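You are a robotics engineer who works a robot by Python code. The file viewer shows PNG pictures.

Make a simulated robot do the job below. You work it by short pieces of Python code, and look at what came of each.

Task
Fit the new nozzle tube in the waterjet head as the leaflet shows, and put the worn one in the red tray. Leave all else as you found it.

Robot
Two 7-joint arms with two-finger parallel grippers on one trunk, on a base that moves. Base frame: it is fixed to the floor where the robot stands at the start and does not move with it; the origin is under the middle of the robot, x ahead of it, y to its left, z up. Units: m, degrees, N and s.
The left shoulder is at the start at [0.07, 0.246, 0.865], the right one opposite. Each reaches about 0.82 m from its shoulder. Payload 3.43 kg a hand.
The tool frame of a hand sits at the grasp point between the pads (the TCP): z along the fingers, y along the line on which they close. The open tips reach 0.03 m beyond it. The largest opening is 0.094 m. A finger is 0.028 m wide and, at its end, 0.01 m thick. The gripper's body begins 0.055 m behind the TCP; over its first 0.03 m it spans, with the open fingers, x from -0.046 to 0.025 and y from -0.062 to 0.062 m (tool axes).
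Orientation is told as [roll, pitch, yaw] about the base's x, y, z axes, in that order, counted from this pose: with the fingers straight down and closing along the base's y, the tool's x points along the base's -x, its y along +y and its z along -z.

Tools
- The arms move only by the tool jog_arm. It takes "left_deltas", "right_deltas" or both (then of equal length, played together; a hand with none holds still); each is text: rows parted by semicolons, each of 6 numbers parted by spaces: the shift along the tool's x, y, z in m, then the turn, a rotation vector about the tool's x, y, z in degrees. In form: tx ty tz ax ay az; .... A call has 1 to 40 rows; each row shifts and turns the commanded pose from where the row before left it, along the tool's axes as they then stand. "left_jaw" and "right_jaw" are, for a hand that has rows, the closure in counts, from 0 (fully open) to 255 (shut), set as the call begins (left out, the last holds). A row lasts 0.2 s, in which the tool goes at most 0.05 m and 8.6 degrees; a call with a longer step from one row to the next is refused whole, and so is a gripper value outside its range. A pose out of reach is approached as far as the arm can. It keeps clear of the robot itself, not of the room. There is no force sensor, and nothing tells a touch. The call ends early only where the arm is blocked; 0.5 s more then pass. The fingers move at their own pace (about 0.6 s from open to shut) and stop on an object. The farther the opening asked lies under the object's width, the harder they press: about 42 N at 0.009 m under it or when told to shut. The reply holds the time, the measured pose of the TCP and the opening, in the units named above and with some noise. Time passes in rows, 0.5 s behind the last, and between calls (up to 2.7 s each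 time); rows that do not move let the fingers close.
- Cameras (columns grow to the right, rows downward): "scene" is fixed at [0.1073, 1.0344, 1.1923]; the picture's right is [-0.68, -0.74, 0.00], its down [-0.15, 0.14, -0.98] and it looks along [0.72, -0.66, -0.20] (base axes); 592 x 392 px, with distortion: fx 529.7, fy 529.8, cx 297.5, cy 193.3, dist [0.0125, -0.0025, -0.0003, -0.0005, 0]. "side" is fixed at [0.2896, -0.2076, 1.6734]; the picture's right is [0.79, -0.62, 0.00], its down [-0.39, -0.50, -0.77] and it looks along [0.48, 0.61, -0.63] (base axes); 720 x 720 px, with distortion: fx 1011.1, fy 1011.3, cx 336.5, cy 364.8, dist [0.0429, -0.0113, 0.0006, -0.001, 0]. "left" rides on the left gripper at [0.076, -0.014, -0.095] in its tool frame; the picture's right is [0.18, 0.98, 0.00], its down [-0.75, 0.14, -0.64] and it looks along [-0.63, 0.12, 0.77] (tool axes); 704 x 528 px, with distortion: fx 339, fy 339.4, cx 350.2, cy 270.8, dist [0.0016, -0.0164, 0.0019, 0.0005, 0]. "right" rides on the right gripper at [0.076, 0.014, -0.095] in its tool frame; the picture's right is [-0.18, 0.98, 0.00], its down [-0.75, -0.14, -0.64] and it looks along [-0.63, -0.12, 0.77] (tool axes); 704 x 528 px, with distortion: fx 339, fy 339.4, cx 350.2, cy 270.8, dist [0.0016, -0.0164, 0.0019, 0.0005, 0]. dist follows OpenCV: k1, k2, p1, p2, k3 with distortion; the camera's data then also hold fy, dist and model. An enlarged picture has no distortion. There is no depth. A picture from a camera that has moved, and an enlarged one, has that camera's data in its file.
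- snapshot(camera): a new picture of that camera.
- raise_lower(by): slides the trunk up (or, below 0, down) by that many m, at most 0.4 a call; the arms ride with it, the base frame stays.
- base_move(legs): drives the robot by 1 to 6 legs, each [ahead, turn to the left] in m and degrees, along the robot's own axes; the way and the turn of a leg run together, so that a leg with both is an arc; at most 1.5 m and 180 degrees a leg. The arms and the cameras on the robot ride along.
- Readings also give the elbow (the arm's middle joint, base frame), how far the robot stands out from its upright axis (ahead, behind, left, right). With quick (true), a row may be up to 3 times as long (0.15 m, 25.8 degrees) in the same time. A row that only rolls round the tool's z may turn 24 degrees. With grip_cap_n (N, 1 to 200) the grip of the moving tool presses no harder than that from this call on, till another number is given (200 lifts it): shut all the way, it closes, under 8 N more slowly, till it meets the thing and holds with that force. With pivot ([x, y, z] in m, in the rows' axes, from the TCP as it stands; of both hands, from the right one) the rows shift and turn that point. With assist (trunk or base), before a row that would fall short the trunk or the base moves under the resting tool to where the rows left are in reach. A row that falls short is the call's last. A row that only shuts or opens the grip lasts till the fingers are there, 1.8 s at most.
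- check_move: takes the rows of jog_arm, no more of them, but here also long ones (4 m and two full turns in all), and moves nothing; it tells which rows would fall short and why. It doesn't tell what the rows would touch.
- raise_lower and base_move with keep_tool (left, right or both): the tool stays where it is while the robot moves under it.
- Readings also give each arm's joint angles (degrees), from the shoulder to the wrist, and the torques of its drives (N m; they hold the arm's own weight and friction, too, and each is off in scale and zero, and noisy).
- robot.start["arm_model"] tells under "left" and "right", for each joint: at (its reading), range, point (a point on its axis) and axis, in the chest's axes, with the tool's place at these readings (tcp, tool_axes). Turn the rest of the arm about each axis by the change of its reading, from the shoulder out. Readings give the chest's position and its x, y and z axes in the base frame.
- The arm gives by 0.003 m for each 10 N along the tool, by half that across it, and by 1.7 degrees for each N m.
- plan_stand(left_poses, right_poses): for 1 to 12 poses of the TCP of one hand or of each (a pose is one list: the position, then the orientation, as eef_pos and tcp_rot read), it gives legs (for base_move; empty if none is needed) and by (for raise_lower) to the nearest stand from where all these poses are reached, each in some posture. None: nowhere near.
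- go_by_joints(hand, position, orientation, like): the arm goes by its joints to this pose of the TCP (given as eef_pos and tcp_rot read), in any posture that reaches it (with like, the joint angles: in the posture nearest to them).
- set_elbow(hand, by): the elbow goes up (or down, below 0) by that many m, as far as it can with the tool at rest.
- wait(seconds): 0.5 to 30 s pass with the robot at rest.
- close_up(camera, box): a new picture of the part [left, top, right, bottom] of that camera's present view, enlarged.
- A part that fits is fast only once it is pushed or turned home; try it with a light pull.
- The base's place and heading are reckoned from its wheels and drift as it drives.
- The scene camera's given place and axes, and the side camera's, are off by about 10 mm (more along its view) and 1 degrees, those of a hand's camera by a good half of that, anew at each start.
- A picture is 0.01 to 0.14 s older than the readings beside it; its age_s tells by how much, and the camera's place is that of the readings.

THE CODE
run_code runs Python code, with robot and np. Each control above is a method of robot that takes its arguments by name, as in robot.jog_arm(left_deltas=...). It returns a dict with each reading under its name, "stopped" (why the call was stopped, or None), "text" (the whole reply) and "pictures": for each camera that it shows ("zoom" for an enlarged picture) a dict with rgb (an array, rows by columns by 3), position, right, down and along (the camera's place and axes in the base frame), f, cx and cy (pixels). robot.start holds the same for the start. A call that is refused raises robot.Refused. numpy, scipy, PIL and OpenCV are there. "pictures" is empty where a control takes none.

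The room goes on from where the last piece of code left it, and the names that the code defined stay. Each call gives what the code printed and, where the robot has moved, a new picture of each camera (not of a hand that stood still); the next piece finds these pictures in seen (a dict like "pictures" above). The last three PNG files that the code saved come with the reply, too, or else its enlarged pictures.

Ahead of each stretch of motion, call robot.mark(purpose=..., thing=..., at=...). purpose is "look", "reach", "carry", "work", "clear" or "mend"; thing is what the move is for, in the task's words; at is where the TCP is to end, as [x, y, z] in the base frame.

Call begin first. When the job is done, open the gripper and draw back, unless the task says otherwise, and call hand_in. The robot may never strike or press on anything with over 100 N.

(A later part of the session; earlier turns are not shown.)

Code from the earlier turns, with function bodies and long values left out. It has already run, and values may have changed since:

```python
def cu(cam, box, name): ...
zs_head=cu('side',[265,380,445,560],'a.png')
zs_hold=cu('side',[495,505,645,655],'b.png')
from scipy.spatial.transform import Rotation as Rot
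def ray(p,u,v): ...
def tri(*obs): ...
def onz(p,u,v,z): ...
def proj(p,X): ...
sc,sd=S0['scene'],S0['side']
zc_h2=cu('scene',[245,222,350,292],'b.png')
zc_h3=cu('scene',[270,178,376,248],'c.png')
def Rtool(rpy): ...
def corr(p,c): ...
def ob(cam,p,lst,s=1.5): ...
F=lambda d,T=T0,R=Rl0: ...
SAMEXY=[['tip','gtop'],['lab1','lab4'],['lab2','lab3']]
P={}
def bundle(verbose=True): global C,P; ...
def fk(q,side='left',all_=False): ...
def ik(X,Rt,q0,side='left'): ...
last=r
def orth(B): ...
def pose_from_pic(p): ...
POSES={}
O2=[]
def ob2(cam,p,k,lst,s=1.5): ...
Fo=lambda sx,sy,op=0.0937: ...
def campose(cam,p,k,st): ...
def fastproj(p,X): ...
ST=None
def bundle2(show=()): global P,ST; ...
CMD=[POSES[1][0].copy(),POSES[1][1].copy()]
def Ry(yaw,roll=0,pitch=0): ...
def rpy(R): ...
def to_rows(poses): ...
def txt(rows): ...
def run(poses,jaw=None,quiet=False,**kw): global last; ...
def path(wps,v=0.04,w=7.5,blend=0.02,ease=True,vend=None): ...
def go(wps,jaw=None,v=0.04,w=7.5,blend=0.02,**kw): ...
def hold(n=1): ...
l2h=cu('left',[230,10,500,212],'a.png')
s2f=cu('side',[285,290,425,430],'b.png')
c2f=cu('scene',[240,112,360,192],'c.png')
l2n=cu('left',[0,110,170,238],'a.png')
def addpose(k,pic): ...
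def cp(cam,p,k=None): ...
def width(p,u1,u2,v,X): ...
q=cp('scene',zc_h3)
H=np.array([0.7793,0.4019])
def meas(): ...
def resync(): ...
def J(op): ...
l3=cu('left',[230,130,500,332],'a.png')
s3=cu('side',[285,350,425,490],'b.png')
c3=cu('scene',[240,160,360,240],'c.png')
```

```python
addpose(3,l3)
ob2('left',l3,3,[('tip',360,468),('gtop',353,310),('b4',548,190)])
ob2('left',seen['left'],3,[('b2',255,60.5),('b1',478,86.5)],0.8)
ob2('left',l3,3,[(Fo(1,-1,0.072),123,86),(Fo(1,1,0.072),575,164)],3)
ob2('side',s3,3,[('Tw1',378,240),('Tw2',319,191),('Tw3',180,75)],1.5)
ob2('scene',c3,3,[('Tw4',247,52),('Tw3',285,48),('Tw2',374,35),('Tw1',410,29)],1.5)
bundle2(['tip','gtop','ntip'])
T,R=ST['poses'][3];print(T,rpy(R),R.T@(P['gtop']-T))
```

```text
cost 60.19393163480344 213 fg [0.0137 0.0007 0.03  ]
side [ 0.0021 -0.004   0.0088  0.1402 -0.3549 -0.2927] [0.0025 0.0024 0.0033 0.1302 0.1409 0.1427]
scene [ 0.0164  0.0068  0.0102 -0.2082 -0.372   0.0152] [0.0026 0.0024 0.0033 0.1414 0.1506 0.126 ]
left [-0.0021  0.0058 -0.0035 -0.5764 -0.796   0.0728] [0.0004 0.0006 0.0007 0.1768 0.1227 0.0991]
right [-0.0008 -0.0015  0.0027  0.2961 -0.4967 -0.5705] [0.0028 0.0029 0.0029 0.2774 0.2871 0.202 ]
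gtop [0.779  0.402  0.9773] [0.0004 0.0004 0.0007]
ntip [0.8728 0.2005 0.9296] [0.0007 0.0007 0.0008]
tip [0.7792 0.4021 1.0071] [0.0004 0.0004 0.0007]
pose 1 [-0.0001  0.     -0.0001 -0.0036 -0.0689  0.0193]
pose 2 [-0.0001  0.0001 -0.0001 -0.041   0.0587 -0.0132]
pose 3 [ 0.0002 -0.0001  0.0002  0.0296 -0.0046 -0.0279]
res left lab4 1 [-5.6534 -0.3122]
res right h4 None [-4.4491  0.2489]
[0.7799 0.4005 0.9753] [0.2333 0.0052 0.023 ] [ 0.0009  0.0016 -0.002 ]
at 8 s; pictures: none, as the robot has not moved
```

```python
H=np.array([0.7791,0.4020])
CMD[0],CMD[1]=ST['poses'][3][0].copy(),ST['poses'][3][1].copy()
tg=(np.array([H[0],H[1],0.975]),Ry(0))
r=run([tg,tg],jaw=255)
lg0=cu('left',[230,130,500,332],'a.png')
robot.mark(purpose='work',thing='guard',at=[H[0],H[1],1.0])
r=go([([H[0],H[1],1.0],Ry(0))],v=0.005)
s4=cu('side',[285,350,425,490],'b.png')
c4=cu('scene',[240,160,360,240],'c.png')
```

```text
t 9.3 pos [0.7805 0.4016 0.9739] rot [0.0, 0.2, 0.0] err [ 1.4 -0.4 -1.1] [0.  0.2 0. ] open 0.0527 stop None
   q [162.4, 17.0, -27.5, 89.4, 15.8, -79.7, 3.1] tau [13.78, -6.12, 1.2, -5.71, 0.0, 0.21, -0.04] chest [0.2492, -0.0205, 1.0142]
a.png (525, 704, 3) {'position': array([0.7052, 0.388 , 1.07  ]), 'right': array([-0.1853,  0.9826,  0.0004]), 'down': array([0.7551, 0.1422, 0.6401]), 'along': array([ 0.6289,  0.1189, -0.7683]), 'f': 879.4, 'cx': 313.5, 'cy': 366.3, 'age_s': 0.019}
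t 11.4 pos [0.78   0.4009 0.9985] rot [0.0, 0.2, 0.0] err [ 0.9 -1.1 -1.5] [0.  0.2 0. ] open 0.0527 stop None
   q [163.8, 16.2, -27.4, 87.4, 17.6, -84.2, 4.8] tau [13.8, -5.1, 1.06, -6.2, 0.15, -0.03, 0.06] chest [0.2494, -0.0204, 1.0142]
b.png (720, 720, 3) {'position': array([ 0.2896, -0.2076,  1.6734]), 'right': array([ 0.7882, -0.6155,  0.    ]), 'down': array([-0.3906, -0.5001, -0.7729]), 'along': array([ 0.4757,  0.6091, -0.6346]), 'f': 5199.2, 'cx': 264.8, 'cy': 76.3, 'age_s': 0.111}
c.png (393, 592, 3) {'position': array([0.1073, 1.0344, 1.1923]), 'right': array([-0.6775, -0.7355,  0.    ]), 'down': array([-0.1483,  0.1366, -0.9795]), 'along': array([ 0.7204, -0.6636, -0.2017]), 'f': 2600.4, 'cx': 283.6, 'cy': 163.3, 'age_s': 0.073}
at 11 s; pictures: scene, left, side, a.png, b.png, c.png
```

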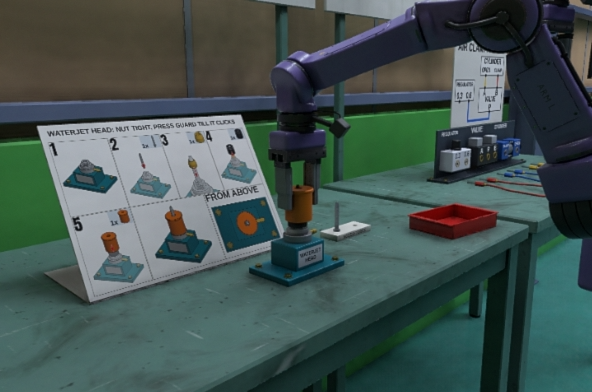

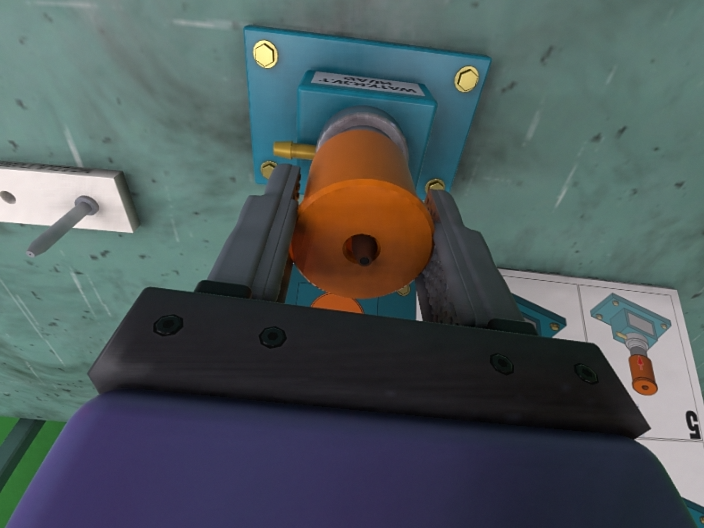

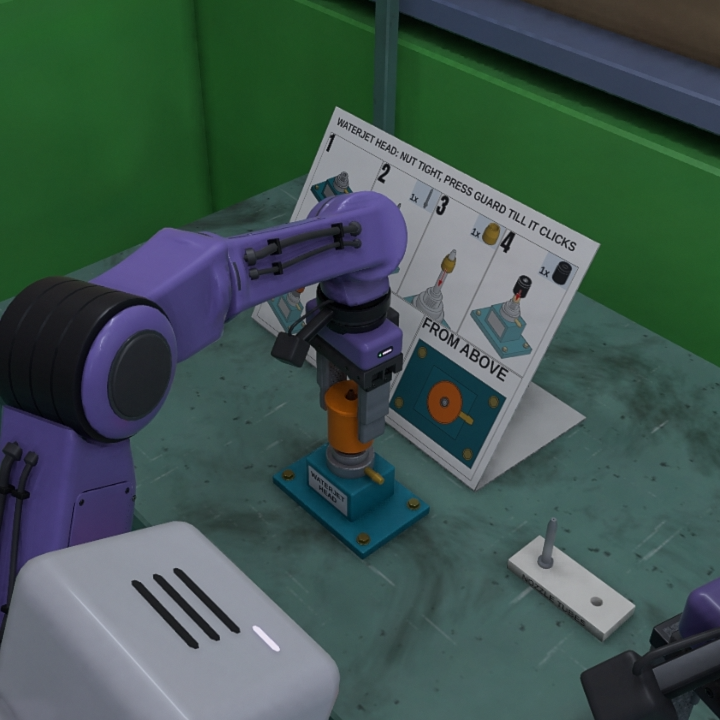

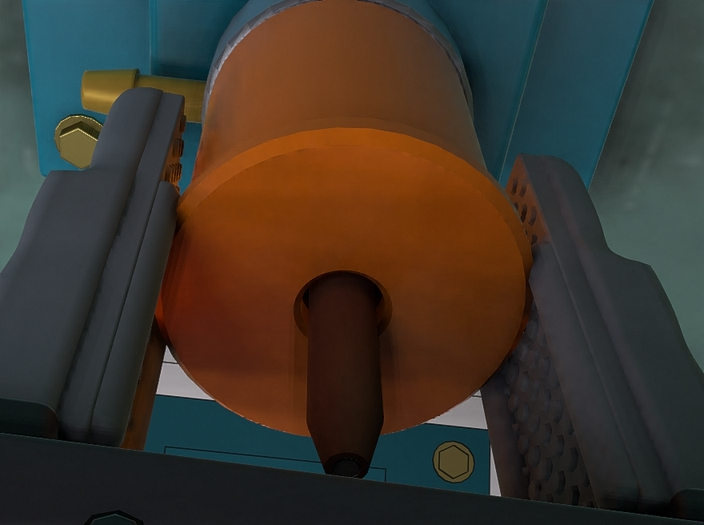

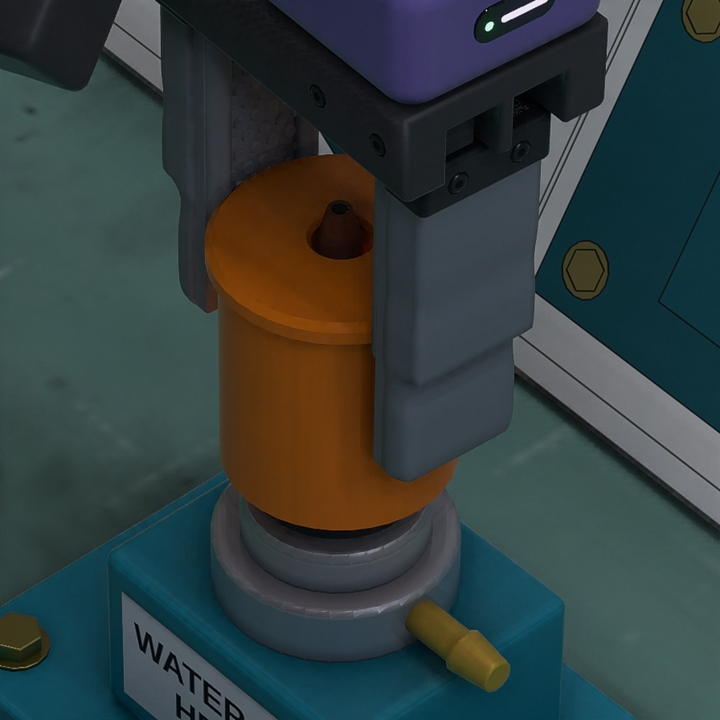

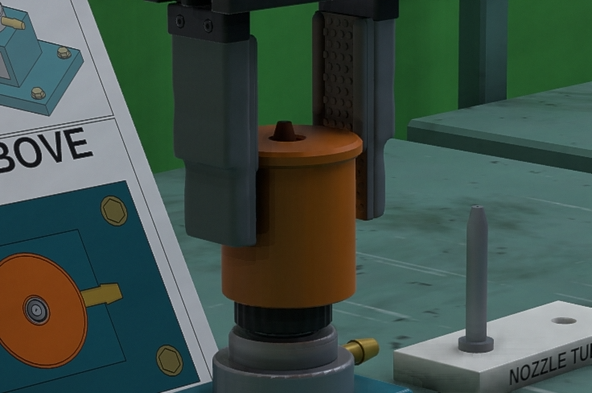

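```python
print(tri((cp('side',zs_hold),59,306),(cp('scene',zc_h3),377,357)),tri((cp('side',zs_hold),513,657),(cp('scene',zc_h3),562,293)),tri((cp('side',zs_head),32,413),(cp('scene',zc_h2),245,365)))
GP=np.array([0.73,0.15])
robot.mark(purpose='carry',thing='guard',at=[GP[0],GP[1],0.906])
ps=path([([H[0],H[1],1.085],None),([0.745,0.25,1.07],None),([GP[0],GP[1],0.98],None),([GP[0],GP[1],0.912],None)],v=0.03,blend=0.018)
print(np.array([p for p,_ in ps]))
print(robot.check_move(left_deltas=txt(to_rows(ps)))['text'])
```

```text
(array([0.846 , 0.2259, 0.8511]), [0.1, 0.1]) (array([0.8543, 0.1073, 0.8518]), [0.1, 0.1]) (array([0.7244, 0.4716, 0.8513]), [0.3, 0.3])
[[0.7791 0.402  1.0102]
 [0.7791 0.402  1.0322]
 [0.7791 0.402  1.0615]
 [0.7774 0.3944 1.0822]
 [0.7715 0.368  1.0816]
 [0.7651 0.3396 1.0788]
 [0.7587 0.3112 1.076 ]
 [0.7523 0.2827 1.0732]
 [0.7462 0.2549 1.069 ]
 [0.7422 0.2317 1.0535]
 [0.739  0.21   1.034 ]
 [0.7358 0.1884 1.0146]
 [0.7325 0.1668 0.9951]
 [0.7302 0.1513 0.9729]
 [0.73   0.15   0.9442]
 [0.73   0.15   0.9222]
 [0.73   0.15   0.912 ]]
left hand would fall short: row 12, 13, 14 (row 12: the arm would meet the robot's body; short by 0.02 m and 0.0 degrees; another posture of the arm reaches the last pose; with assist the robot looks for a place from which the rows are in reach)
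at 11 s; pictures: scene, side
```

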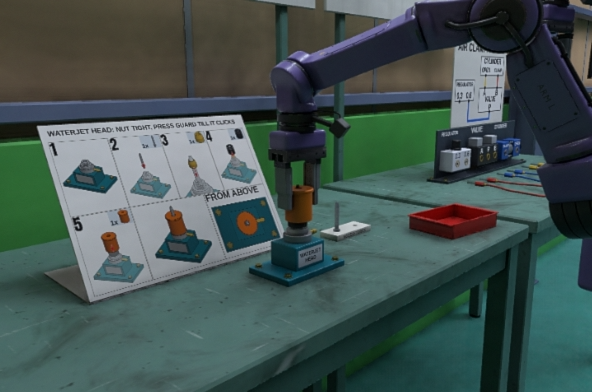

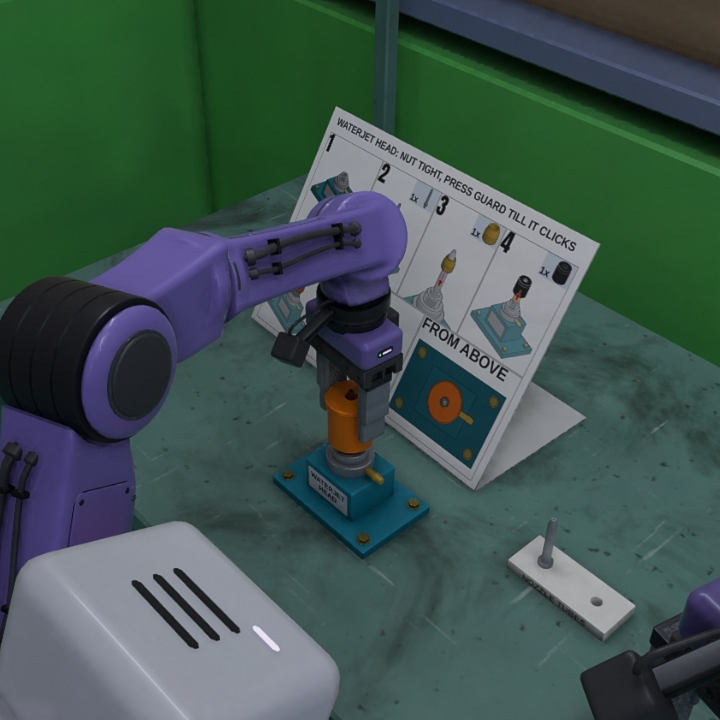

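```python
def chk(wps,**kw):
    ps=path(wps,**kw);print(len(ps),robot.check_move(left_deltas=txt(to_rows(ps)))['text'])
for g in [(0.76,0.57),(0.72,0.57),(0.78,0.16),(0.76,0.26),(0.81,0.265),(0.873,0.2)]:
    print(g,end=' ');chk([([H[0],H[1],1.085],None),([g[0],g[1],1.04],None),([g[0],g[1],0.885],None)],v=0.04)
for g in [(0.76,-0.0),(0.78,-0.02)]:
    print(g,end=' ');chk([([H[0],H[1],1.05],None),([.79,.2,1.03],None),([g[0],g[1],0.98],None),([g[0],g[1],0.93],None)],v=0.04)
    print(g,end=' ');chk([([H[0],H[1],1.05],None),([.79,.2,1.03],Ry(0,-20)),([g[0],g[1],0.95],Ry(0,-45)),([g[0],g[1],0.91],None)],v=0.04)
```

```text
(0.76, 0.57) 13 every row is in reach
(0.72, 0.57) 13 every row is in reach
(0.78, 0.16) 15 every row is in reach
(0.76, 0.26) 12 every row is in reach
(0.81, 0.265) 12 every row is in reach
(0.873, 0.2) 14 every row is in reach
(0.76, -0.0) 15 every row is in reach
(0.76, -0.0) 15 every row is in reach
(0.78, -0.02) 16 every row is in reach
(0.78, -0.02) 16 every row is in reach
at 11 s; pictures: scene, side
```

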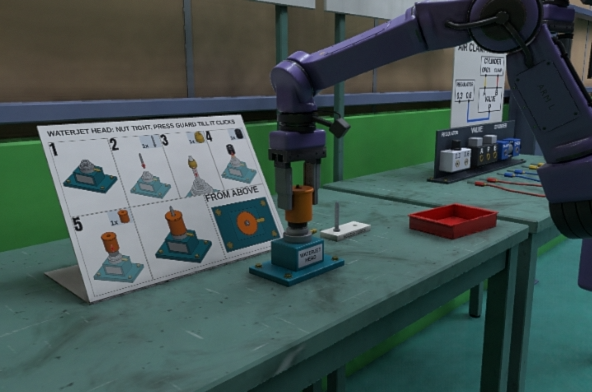

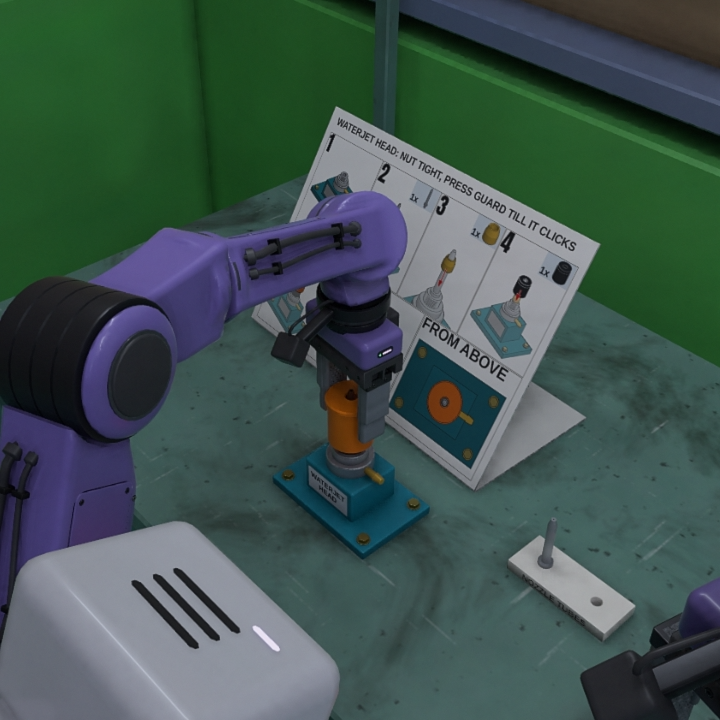

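```python
GP=np.array([0.76,0.555])
robot.mark(purpose='carry',thing='guard',at=[GP[0],GP[1],0.905])
r=go([([H[0],H[1],1.09],None),([GP[0],GP[1]-0.03,1.07],None),([GP[0],GP[1],0.99],None),([GP[0],GP[1],0.909],None)],v=0.03,blend=0.018)
print(meas()[0])
u,v=proj(cp('scene',sc),[GP[0],GP[1],0.88]);print(u,v)
c5=cu('scene',[int(u-60),int(v-40),int(u+60),int(v+40)],'a.png')
c5h=cu('scene',[247,180,347,246],'b.png')
s5h=cu('side',[290,380,410,500],'c.png')
q=cp('scene',c5);print([fastproj(q,np.r_[GP+.024*np.array([-.8,.6]),z]) for z in (0.8513,0.8563)])
```

```text
t 14.8 pos [0.7589 0.5551 0.9071] rot [0.0, 0.2, 0.0] err [-1.1  0.1 -1.9] [0.  0.2 0. ] open 0.0527 stop None
   q [156.3, 36.2, -35.5, 74.2, 8.6, -77.4, -11.2] tau [13.41, -9.56, 1.54, -5.94, -0.08, 0.19, -0.03] chest [0.2495, -0.0204, 1.0142]
[0.7592 0.5555 0.9067]
234.22519382459026 277.467604185662
a.png (393, 592, 3) {'position': array([0.1073, 1.0344, 1.1923]), 'right': array([-0.6775, -0.7355,  0.    ]), 'down': array([-0.1483,  0.1366, -0.9795]), 'along': array([ 0.7204, -0.6636, -0.2017]), 'f': 2600.4, 'cx': 607.1, 'cy': -214.3, 'age_s': 0.088}
b.png (393, 592, 3) {'position': array([0.1073, 1.0344, 1.1923]), 'right': array([-0.6775, -0.7355,  0.    ]), 'down': array([-0.1483,  0.1366, -0.9795]), 'along': array([ 0.7204, -0.6636, -0.2017]), 'f': 3138.2, 'cx': 298.8, 'cy': 79.5, 'age_s': 0.088}
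c.png (720, 720, 3) {'position': array([ 0.2896, -0.2076,  1.6734]), 'right': array([ 0.7882, -0.6155,  0.    ]), 'down': array([-0.3906, -0.5001, -0.7729]), 'along': array([ 0.4757,  0.6091, -0.6346]), 'f': 6069.4, 'cx': 278.9, 'cy': -91.1, 'age_s': 0.059}
[array([297.386 , 311.4032]), array([296.9753, 296.6101])]
at 15 s; pictures: scene, left, side, a.png, b.png, c.png
```

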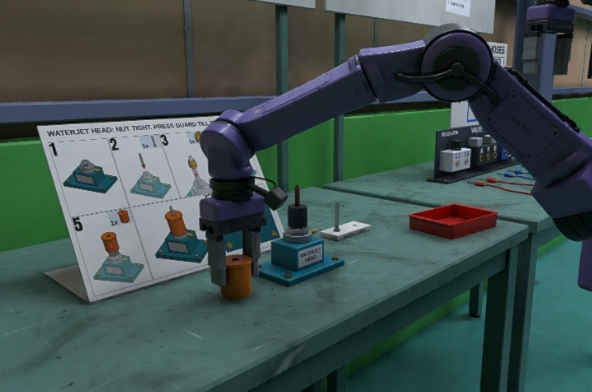

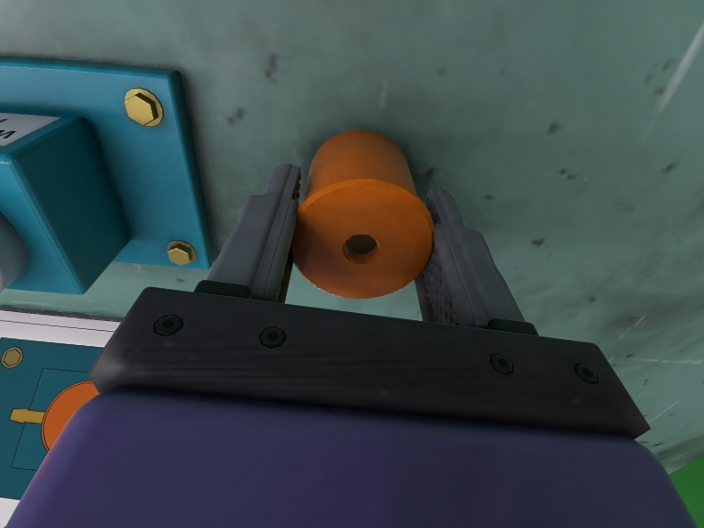

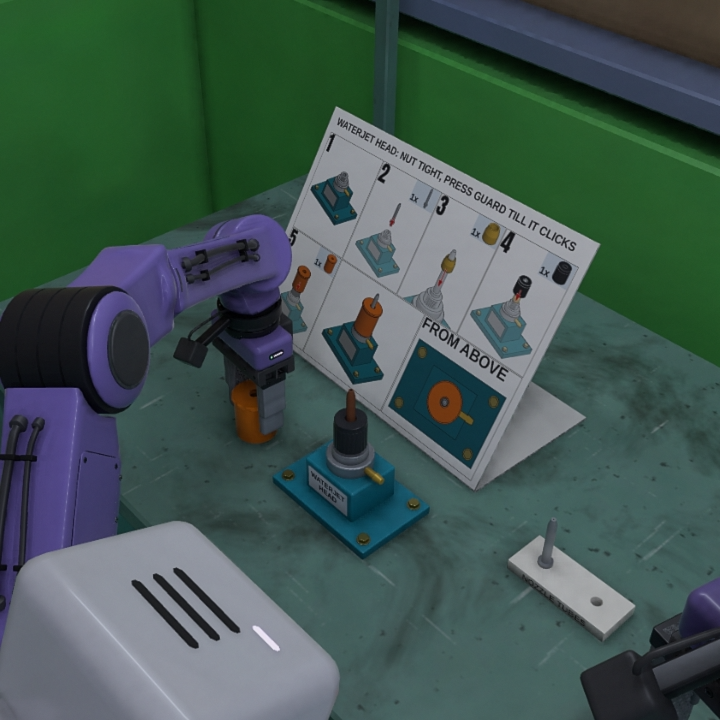

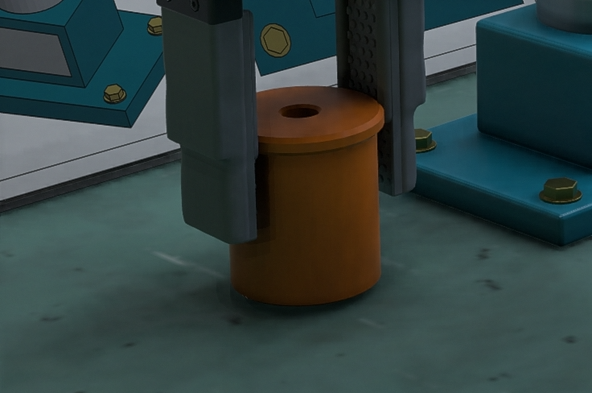

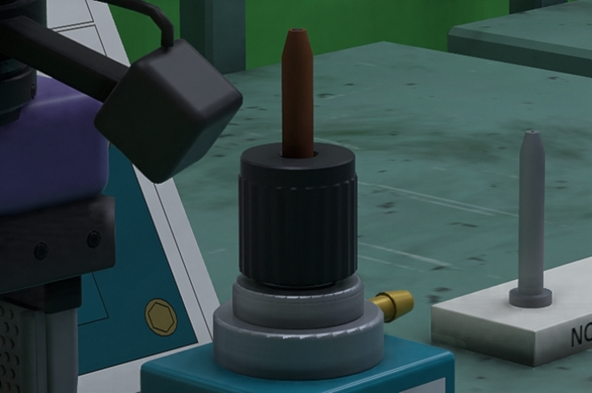

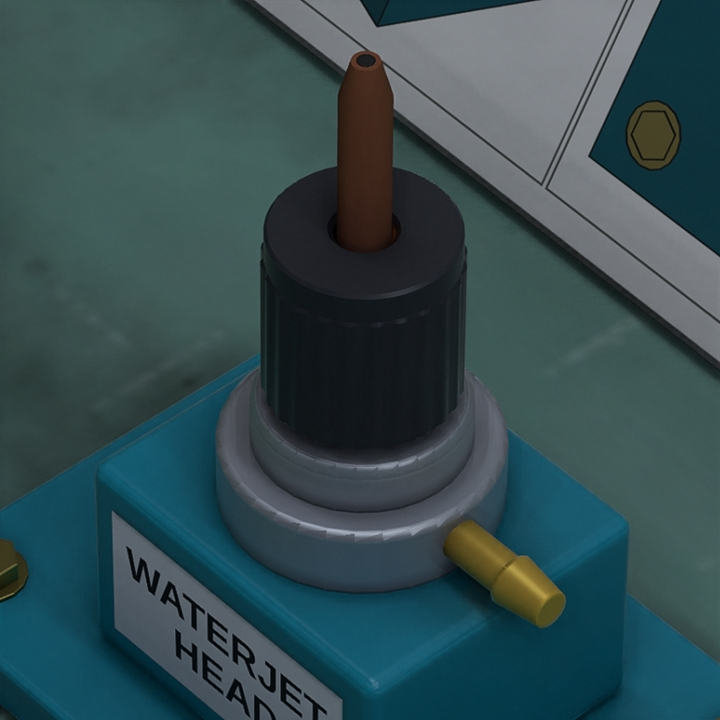

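```python
r=run([(CMD[0]-[0,0,0.0025],CMD[1])])
robot.mark(purpose='clear',thing='guard',at=[GP[0],GP[1],1.0])
r=run(hold(1),jaw=J(0.070))
GPOSE=meas();print(GPOSE[0],rpy(GPOSE[1]))
lg1=cu('left',[230,130,500,332],'a.png')
qs,qc=cp('side',s5h),cp('scene',c5h)
print('nut top',tri((qs,364.5,229),(qc,298,155)),'dia',width(qc,239,358,200,P['gtop']),width(qs,260,468,200,P['gtop']),'hole',width(qs,328,401,200,P['gtop']))
for z in (0.97,0.94,0.935,0.93,0.925,0.92): print(z,fastproj(qc,np.r_[H+.0175*np.array([-.735,.678]),z]))
```

```text
t 15.4 pos [0.7588 0.5542 0.9034] rot [0.0, 0.2, 0.1] err [-1.2 -0.8 -3.1] [-0.   0.2  0.1] open 0.0527 stop None
   q [156.3, 36.2, -35.6, 74.6, 8.4, -77.0, -11.3] tau [13.33, -9.79, 1.55, -5.65, -0.1, 0.16, -0.05] chest [0.2495, -0.0203, 1.0142]
t 16.0 pos [0.7589 0.5543 0.9033] rot [0.0, 0.2, 0.0] err [-1.1 -0.7 -3.2] [0.  0.2 0. ] open 0.0699 stop None
   q [156.3, 36.3, -35.5, 74.5, 8.4, -77.0, -11.3] tau [12.32, -9.04, 1.7, -5.83, 0.0, 0.11, 0.01] chest [0.2494, -0.0204, 1.0142]
[0.7595 0.5543 0.9041] [0.0267 0.1856 0.0133]
a.png (525, 704, 3) {'position': array([0.6843, 0.5401, 1.0001]), 'right': array([-0.1832,  0.9831,  0.0005]), 'down': array([0.7553, 0.1405, 0.6402]), 'along': array([ 0.6293,  0.1177, -0.7683]), 'f': 879.4, 'cx': 313.5, 'cy': 366.3, 'age_s': 0.048}
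nut top (array([0.7791, 0.402 , 0.969 ]), [0.1, 0.1]) dia 0.03552154929192907 0.0355342062239661 hole 0.012471139684372717
0.97 [297.1742 164.9256]
0.94 [297.3452 263.715 ]
0.935 [297.3735 280.0525]
0.93 [297.4017 296.3539]
0.925 [297.4298 312.6194]
0.92 [297.4579 328.8491]
at 16 s; pictures: scene, left, side, a.png
```

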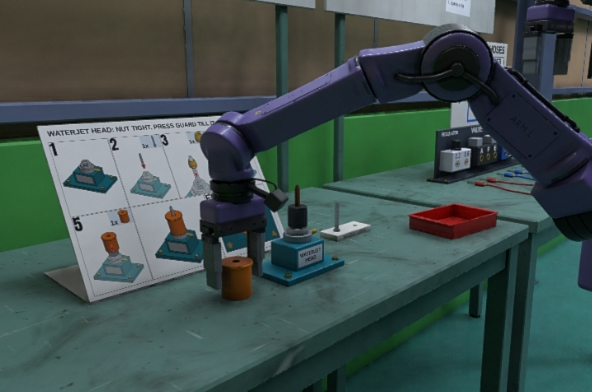

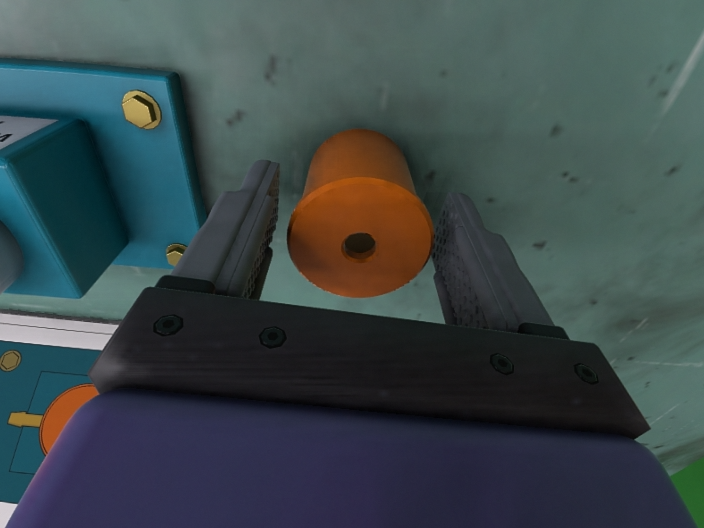

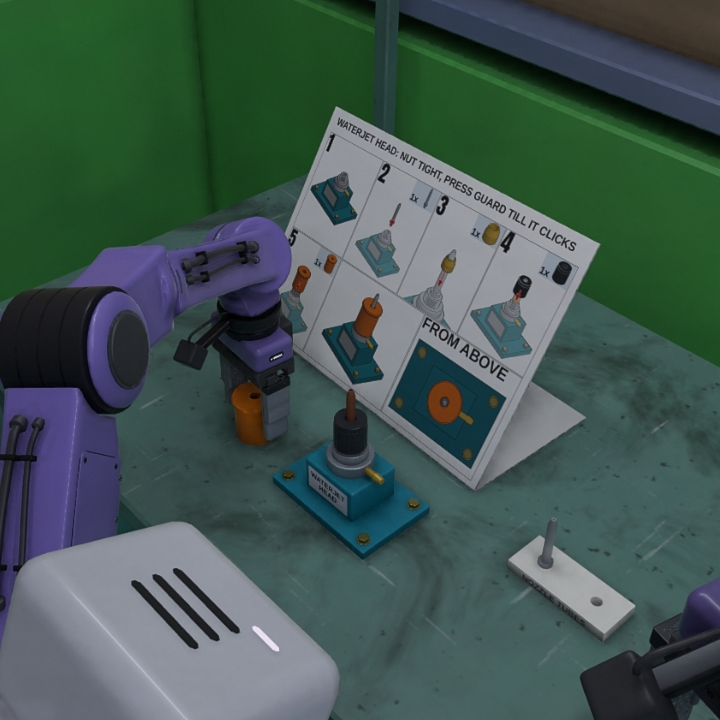

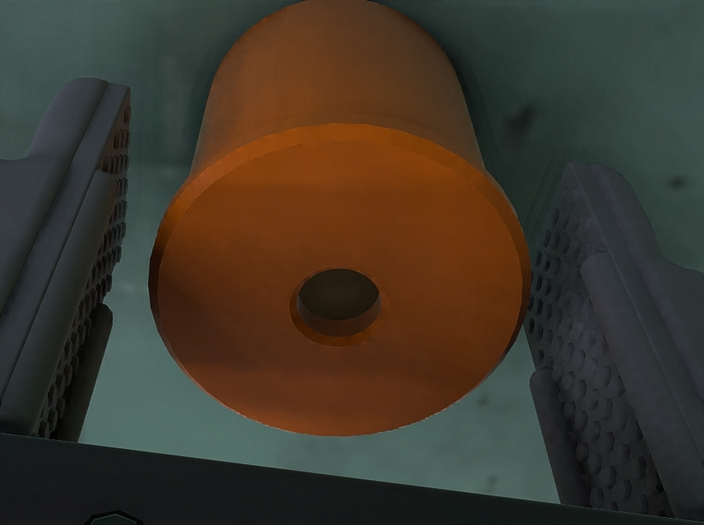

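```python
robot.mark(purpose='reach',thing='nut',at=[H[0],H[1],0.968])
Hc=H+[-0.0005,0.0003]
ps=path([([GP[0],GP[1],0.96],Ry(-20)),([GP[0]+.004,GP[1]-.03,1.055],Ry(-60)),([Hc[0],Hc[1],1.058],Ry(-120)),([Hc[0],Hc[1],0.969],Ry(-155))],v=0.03,w=7.8,blend=0.03)
print(np.array([np.r_[p,rpy(r_)[2]] for p,r_ in ps]))
print(robot.check_move(left_deltas=txt(to_rows(ps)))['text'])
```

```text
[[   0.76      0.555     0.9137   -2.6856]
 [   0.76      0.555     0.9291   -8.4406]
 [   0.76      0.5546    0.9495  -16.1139]
 [   0.7604    0.5518    0.9688  -23.7871]
 [   0.7611    0.5464    0.9872  -31.4604]
 [   0.7619    0.5406    1.0054  -39.1337]
 [   0.7627    0.5349    1.0237  -46.8069]
 [   0.7635    0.5289    1.0415  -54.4802]
 [   0.7647    0.5193    1.0527  -62.1535]
 [   0.7664    0.5049    1.0555  -69.8267]
 [   0.7683    0.4892    1.0559  -77.5   ]
 [   0.7701    0.4735    1.0563  -85.1733]
 [   0.772     0.4578    1.0566  -92.8465]
 [   0.7739    0.4421    1.057  -100.5198]
 [   0.7757    0.4264    1.0574 -108.1931]
 [   0.7775    0.4116    1.0567 -115.8663]
 [   0.7785    0.4035    1.0475 -123.5396]
 [   0.7786    0.4023    1.0295 -131.2129]
 [   0.7786    0.4023    1.01   -138.8861]
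 [   0.7786    0.4023    0.9905 -146.5594]
 [   0.7786    0.4023    0.9758 -152.3144]
 [   0.7786    0.4023    0.969  -155.    ]]
every row is in reach
at 16 s; pictures: scene, side
```

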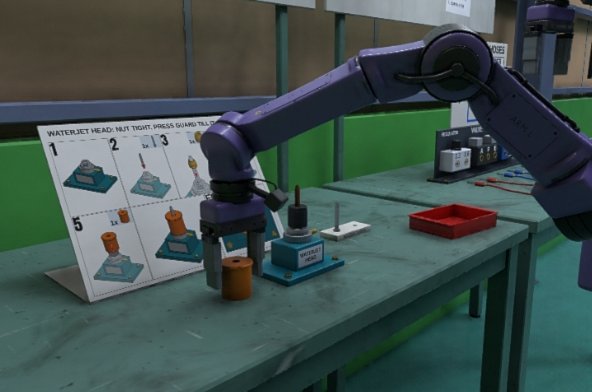

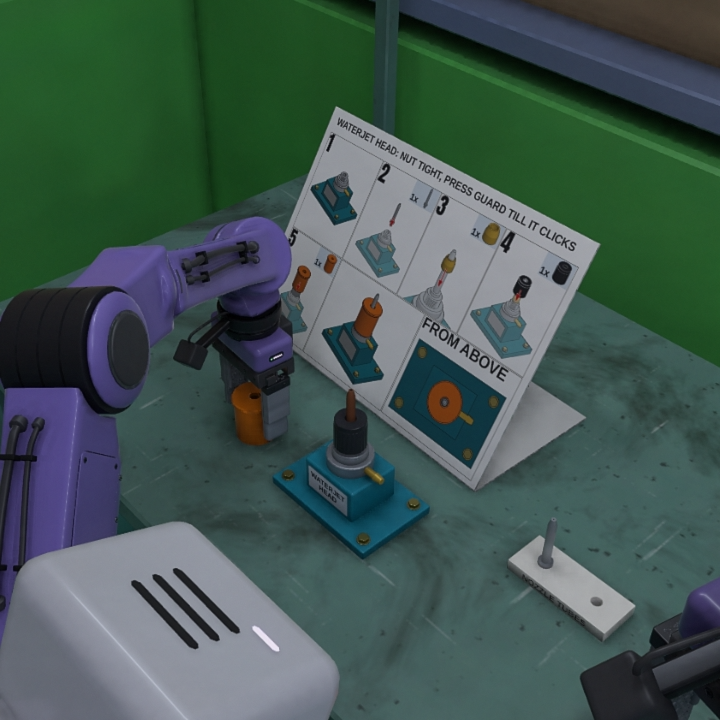

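```python
r=run(ps)
m=meas();print(m[0],rpy(m[1]))
l6=cu('left',[230,40,560,290],'a.png')
s6=cu('side',[285,350,425,490],'b.png')
c6=cu('scene',[240,160,360,240],'c.png')
```

```text
t 20.9 pos [0.7772 0.4014 0.9675] rot [0.1, -0.3, -155.1] err [-1.4 -0.9 -1.5] [-0.2  0.2 -0.1] open 0.0699 stop None
   q [169.1, 32.0, -16.4, 90.6, -4.0, -83.6, -136.2] tau [13.35, -6.92, 3.25, -5.11, -0.12, 0.23, -0.01] chest [0.2494, -0.0205, 1.0137]
[0.7781 0.4015 0.9674] [   0.1472   -0.2475 -154.9959]
a.png (525, 704, 3) {'position': array([0.842 , 0.447 , 1.0619]), 'right': array([ 0.5827, -0.8127,  0.0017]), 'down': array([-0.6215, -0.4442,  0.6454]), 'along': array([-0.5236, -0.3771, -0.7639]), 'f': 702.6, 'cx': 257.4, 'cy': 485.0, 'age_s': 0.035}
b.png (720, 720, 3) {'position': array([ 0.2896, -0.2076,  1.6734]), 'right': array([ 0.7882, -0.6155,  0.    ]), 'down': array([-0.3906, -0.5001, -0.7729]), 'along': array([ 0.4757,  0.6091, -0.6346]), 'f': 5199.2, 'cx': 264.8, 'cy': 76.3, 'age_s': 0.102}
c.png (393, 592, 3) {'position': array([0.1073, 1.0344, 1.1923]), 'right': array([-0.6775, -0.7355,  0.    ]), 'down': array([-0.1483,  0.1366, -0.9795]), 'along': array([ 0.7204, -0.6636, -0.2017]), 'f': 2600.4, 'cx': 283.6, 'cy': 163.3, 'age_s': 0.064}
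at 21 s; pictures: scene, left, side, a.png, b.png, c.png
```

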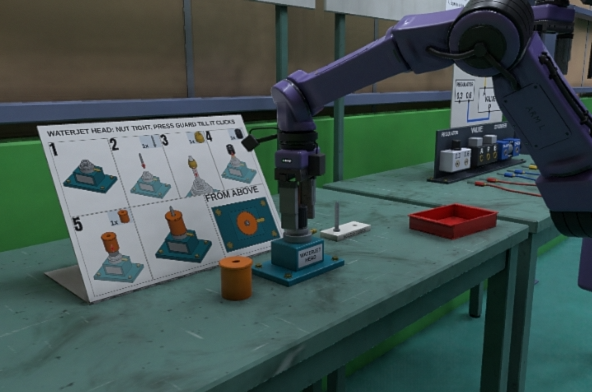

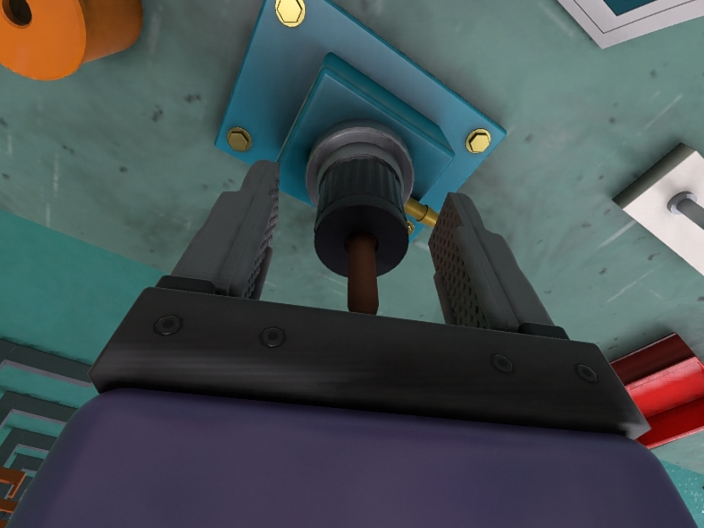

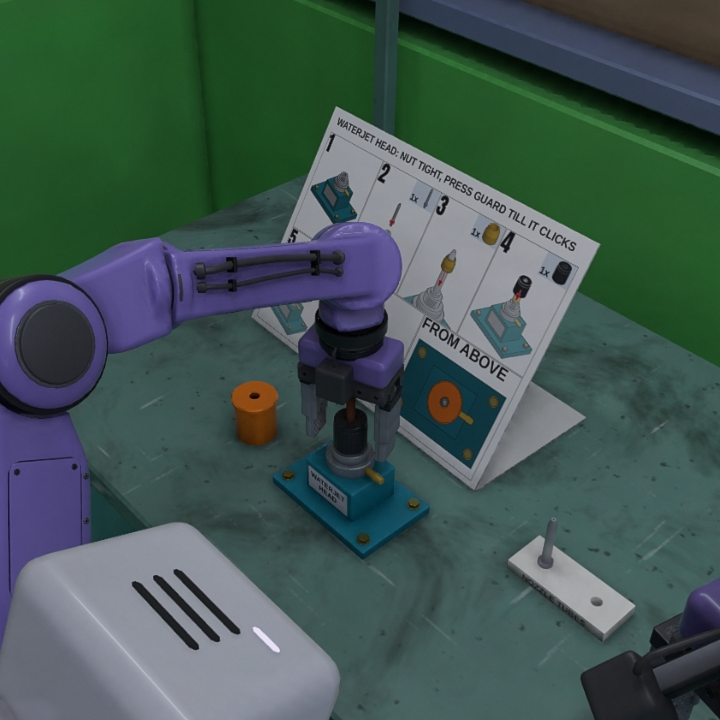

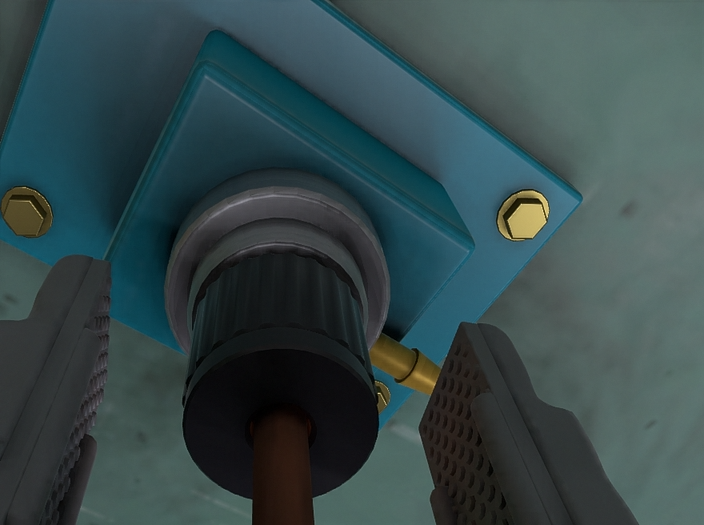

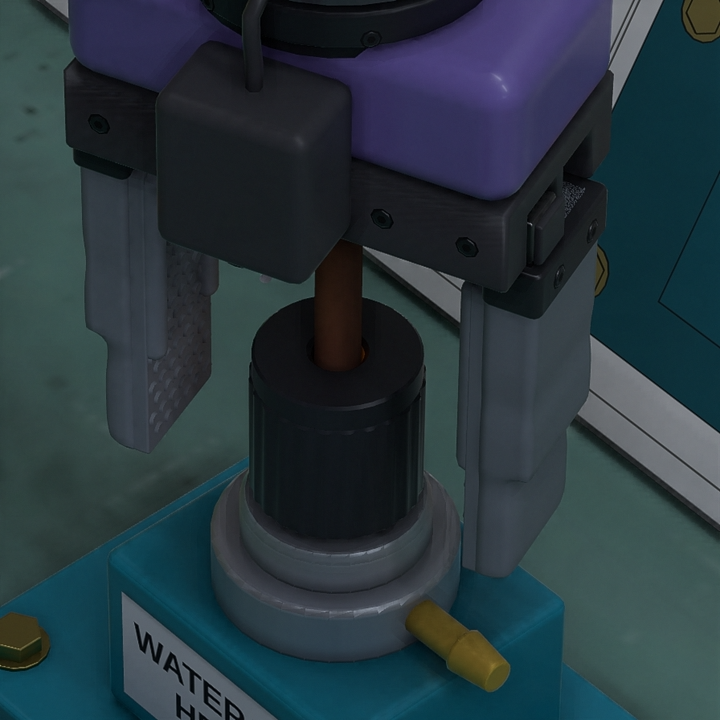

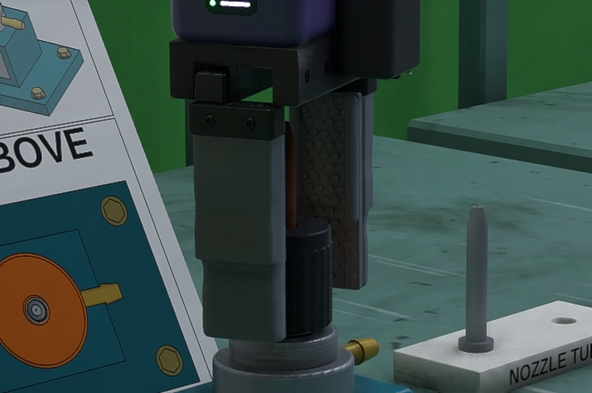

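```python
addpose(4,l6)
ob2('left',l6,4,[('b1',25,214),('b3',527,218),('nut',281.5,429)])
ob2('left',seen['left'],4,[('b4',290,12),('h3',682,142),('h1',613,198)],0.8)
ob2('side',s5h,None,[('nut',364.5,229),('tip',366,61)]);ob2('scene',c5h,None,[('nut',298,155),('tip',297,30.5)])
ob2('side',s6,4,[(Fo(-1,-1,0.07),149,454),(Fo(1,-1,0.07),211,375),(Fo(-1,1,0.07),463,568)],3)
ob2('scene',c6,4,[(Fo(-1,1,0.07),362,290)],2)
SAMEXY[0]=['tip','gtop','nut']
bundle2(['tip','gtop','nut','ntip'])
T,R=ST['poses'][4];print(T,rpy(R),R.T@(P['nut']-T))
```

```text
cost 179.05429376952463 240 fg [0.0138 0.0012 0.03  ]
side [ 0.006   0.0003  0.0031  0.4031 -0.5738 -0.1359] [0.0021 0.0019 0.0031 0.1008 0.1195 0.1045]
scene [ 0.0222 -0.0012  0.0042 -0.6808 -0.7187  0.2597] [0.0023 0.0018 0.0029 0.105  0.1345 0.0924]
left [-0.004   0.0059 -0.0051 -0.6339 -0.2486  0.2719] [0.0003 0.0005 0.0007 0.1134 0.1015 0.0912]
right [-0.0028 -0.0009  0.0036  0.4036 -0.4357 -0.5906] [0.0027 0.0029 0.0029 0.2663 0.284  0.2003]
gtop [0.7787 0.4021 0.9776] [0.0003 0.0003 0.0007]
ntip [0.874  0.2004 0.9274] [0.0006 0.0006 0.0008]
nut [0.7787 0.4022 0.9694] [0.0003 0.0003 0.0006]
tip [0.779  0.402  1.0075] [0.0003 0.0003 0.0006]
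pose 1 [ 0.0006 -0.0007 -0.0012 -0.105  -0.0328  0.0048]
pose 2 [ 0.      0.0002 -0.0003 -0.0268  0.0589  0.0216]
pose 3 [ 0.0003  0.0006 -0.0004 -0.044  -0.0154 -0.0418]
pose 4 [-0.0009 -0.0001  0.0019 -0.321  -0.1163 -0.0872]
res scene b4 None [3.949  0.7371]
res scene lf_br None [ 2.3046 -1.6671]
res left lab4 1 [-6.2836 -0.4964]
res right h4 None [-4.2684  0.1484]
res left b3 2 [-3.7582  1.1433]
res left b1 4 [-4.8671  1.9424]
res left b3 4 [-6.2036 -0.5948]
res left b4 4 [-1.7933 -1.2878]
res left h3 4 [3.9663 1.8581]
res left h1 4 [2.1471 4.2012]
res scene ('F', -1, 1, 0.07) 4 [-1.766  -5.8253]
[0.7772 0.4014 0.9693] [   0.4873   -0.2774 -155.0846] [ 0.0017 -0.     -0.0001]
at 21 s; pictures: none, as the robot has not moved
```

```python
l6a=cu('left',[200,0,420,165],'a.png')
l6b=cu('left',[560,120,704,228],'b.png')
l6c=cu('left',[290,180,430,285],'c.png')
```

```text
a.png (525, 704, 3) {'position': array([0.842 , 0.447 , 1.0619]), 'right': array([ 0.5827, -0.8127,  0.0017]), 'down': array([-0.6215, -0.4442,  0.6454]), 'along': array([-0.5236, -0.3771, -0.7639]), 'f': 1051.9, 'cx': 479.3, 'cy': 853.1, 'age_s': 0.035}
b.png (525, 704, 3) {'position': array([0.842 , 0.447 , 1.0619]), 'right': array([ 0.5827, -0.8127,  0.0017]), 'down': array([-0.6215, -0.4442,  0.6454]), 'along': array([-0.5236, -0.3771, -0.7639]), 'f': 1549.5, 'cx': -960.3, 'cy': 717.3, 'age_s': 0.035}
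c.png (525, 704, 3) {'position': array([0.842 , 0.447 , 1.0619]), 'right': array([ 0.5827, -0.8127,  0.0017]), 'down': array([-0.6215, -0.4442,  0.6454]), 'along': array([-0.5236, -0.3771, -0.7639]), 'f': 1693.8, 'cx': 303.0, 'cy': 453.7, 'age_s': 0.035}
at 21 s; pictures: a.png, b.png, c.png
```

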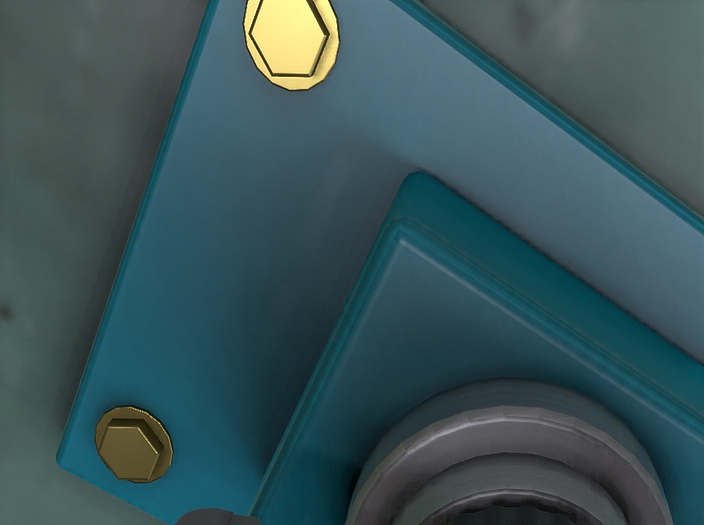

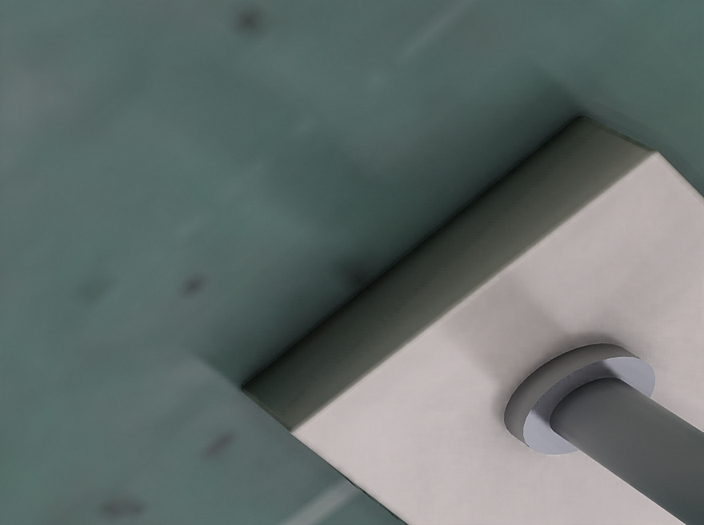

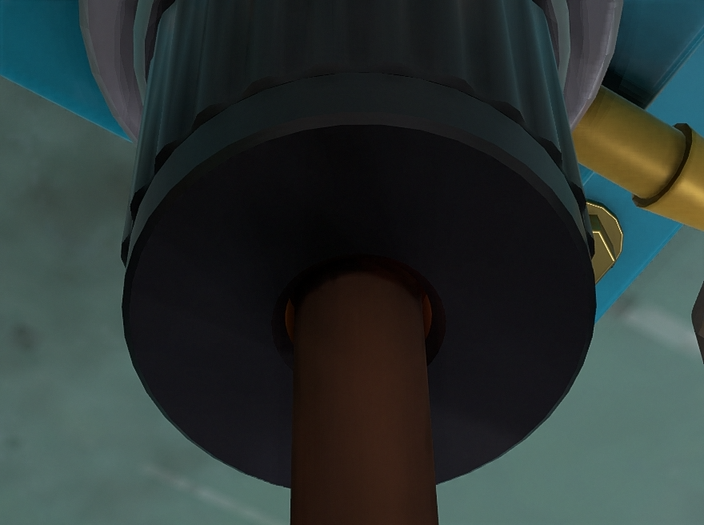

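```python
O2[:]=[o for o in O2 if not(o[6]==4 and o[0]=='left' and o[4] in('h1','h3','b4','nut'))]
O2[:]=[o for o in O2 if not(o[4]=='lab4' and o[6]==1)]
ob2('left',l6a,4,[('b4',288,30),('b1',129,450)]);ob2('left',l6b,4,[('h3',657,153),('h1',292,432)],2);ob2('left',l6c,4,[('nut',359,322)],3)
bundle2(['tip','gtop','nut','ntip'])
T,R=ST['poses'][4];print(T,rpy(R),R.T@(P['nut']-T))
```

```text
cost 56.191065542466994 240 fg [0.0137 0.0007 0.03  ]
side [ 0.0021 -0.0031  0.0082  0.1927 -0.351  -0.3466] [0.0021 0.0018 0.003  0.0986 0.1181 0.1029]
scene [ 0.0171  0.0082  0.008  -0.1378 -0.4361  0.1153] [0.0023 0.0018 0.0029 0.1025 0.1333 0.0896]
left [-0.0024  0.0056 -0.0036 -0.6809 -0.7126  0.0707] [0.0003 0.0005 0.0006 0.1087 0.099  0.0908]
right [-0.0011 -0.0016  0.0026  0.2513 -0.4892 -0.5614] [0.0027 0.0029 0.0029 0.2671 0.2858 0.2007]
gtop [0.7793 0.4022 0.977 ] [0.0003 0.0003 0.0007]
ntip [0.8734 0.2006 0.9294] [0.0006 0.0006 0.0007]
nut [0.7794 0.4022 0.9687] [0.0003 0.0003 0.0006]
tip [0.7794 0.4023 1.0068] [0.0003 0.0003 0.0006]
pose 1 [-0.     -0.     -0.0001  0.0176 -0.0567 -0.0205]
pose 2 [-0.      0.0002 -0.0002 -0.0583  0.0515 -0.0459]
pose 3 [ 0.0004  0.0002  0.      0.039  -0.0086 -0.0238]
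pose 4 [-0.0003 -0.0004  0.0003 -0.0219  0.0156  0.0622]
res right h4 None [-4.3984  0.3252]
[0.7778 0.4012 0.9677] [   0.1604   -0.2709 -154.9337] [ 0.0019 -0.0002 -0.001 ]
at 21 s; pictures: none, as the robot has not moved
```

```python
H=np.array([0.7794,0.4022])
CMD[0],CMD[1]=ST['poses'][4][0].copy(),ST['poses'][4][1].copy()
tg=(np.array([H[0],H[1],0.9677]),Ry(-155))
r=run([tg,tg,tg],jaw=255)
l7=cu('left',[290,180,430,285],'a.png')
def twist(deg,pitch,step=15,dz0=0):
    n=int(np.ceil(abs(deg)/step))+1;wt=np.ones(n);wt[0]=wt[-1]=0.5
    a=np.cumsum(wt)/wt.sum()*deg
    return [(CMD[0]-CMD[1][:,2]*(pitch*x/360+dz0*x/deg),CMD[1]@Rot.from_rotvec([0,0,-np.radians(x)]).as_matrix()) for x in a]
robot.mark(purpose='work',thing='nut',at=[H[0],H[1],0.97])
try: r=run(twist(155,0.0025))
except robot.Refused as e:
    print('refused',e); r=run(twist(155,0.0025,step=8.4))
m=meas();print(m[0],rpy(m[1]))
l8=cu('left',[290,180,430,285],'a.png')
s8=cu('side',[290,380,410,500],'b.png')
c8=cu('scene',[247,180,347,246],'c.png')
```

```text
t 21.9 pos [0.7784 0.4021 0.9665] rot [0.1, -0.1, -155.0] err [-1.  -0.1 -1.2] [-0.1  0.   0. ] open 0.0353 stop None
   q [169.0, 32.1, -16.4, 90.5, -4.2, -83.4, -136.3] tau [13.1, -6.77, 3.0, -6.02, -0.51, 0.47, -0.03] chest [0.249, -0.0208, 1.0137]
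a.png (525, 704, 3) {'position': array([0.8413, 0.4473, 1.062 ]), 'right': array([ 0.5826, -0.8126,  0.0025]), 'down': array([-0.6231, -0.4447,  0.6435]), 'along': array([-0.5218, -0.3765, -0.7655]), 'f': 1693.8, 'cx': 303.0, 'cy': 453.7, 'age_s': 0.04}
t 24.8 pos [0.7807 0.4018 0.9679] rot [0.1, -0.1, -0.1] err [ 1.3 -0.4 -0.9] [ 0.1 -0.1 -0.1] open 0.0349 stop None
   q [152.0, 2.4, -41.6, 90.2, 40.7, -79.9, -14.0] tau [13.97, -4.35, -2.15, -5.12, -0.37, -0.59, 0.09] chest [0.2497, -0.0204, 1.0137]
[0.7802 0.402  0.9679] [ 0.1303 -0.0749 -0.1141]
a.png (525, 704, 3) {'position': array([0.7036, 0.3882, 1.0627]), 'right': array([-0.1806,  0.9836,  0.0016]), 'down': array([0.7532, 0.1372, 0.6434]), 'along': array([ 0.6325,  0.1174, -0.7656]), 'f': 1693.8, 'cx': 303.0, 'cy': 453.7, 'age_s': 0.035}
b.png (720, 720, 3) {'position': array([ 0.2896, -0.2076,  1.6734]), 'right': array([ 0.7882, -0.6155,  0.    ]), 'down': array([-0.3906, -0.5001, -0.7729]), 'along': array([ 0.4757,  0.6091, -0.6346]), 'f': 6069.4, 'cx': 278.9, 'cy': -91.1, 'age_s': 0.102}
c.png (393, 592, 3) {'position': array([0.1073, 1.0344, 1.1923]), 'right': array([-0.6775, -0.7355,  0.    ]), 'down': array([-0.1483,  0.1366, -0.9795]), 'along': array([ 0.7204, -0.6636, -0.2017]), 'f': 3138.2, 'cx': 298.8, 'cy': 79.5, 'age_s': 0.064}
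at 25 s; pictures: scene, left, side, a.png, b.png, c.png
```

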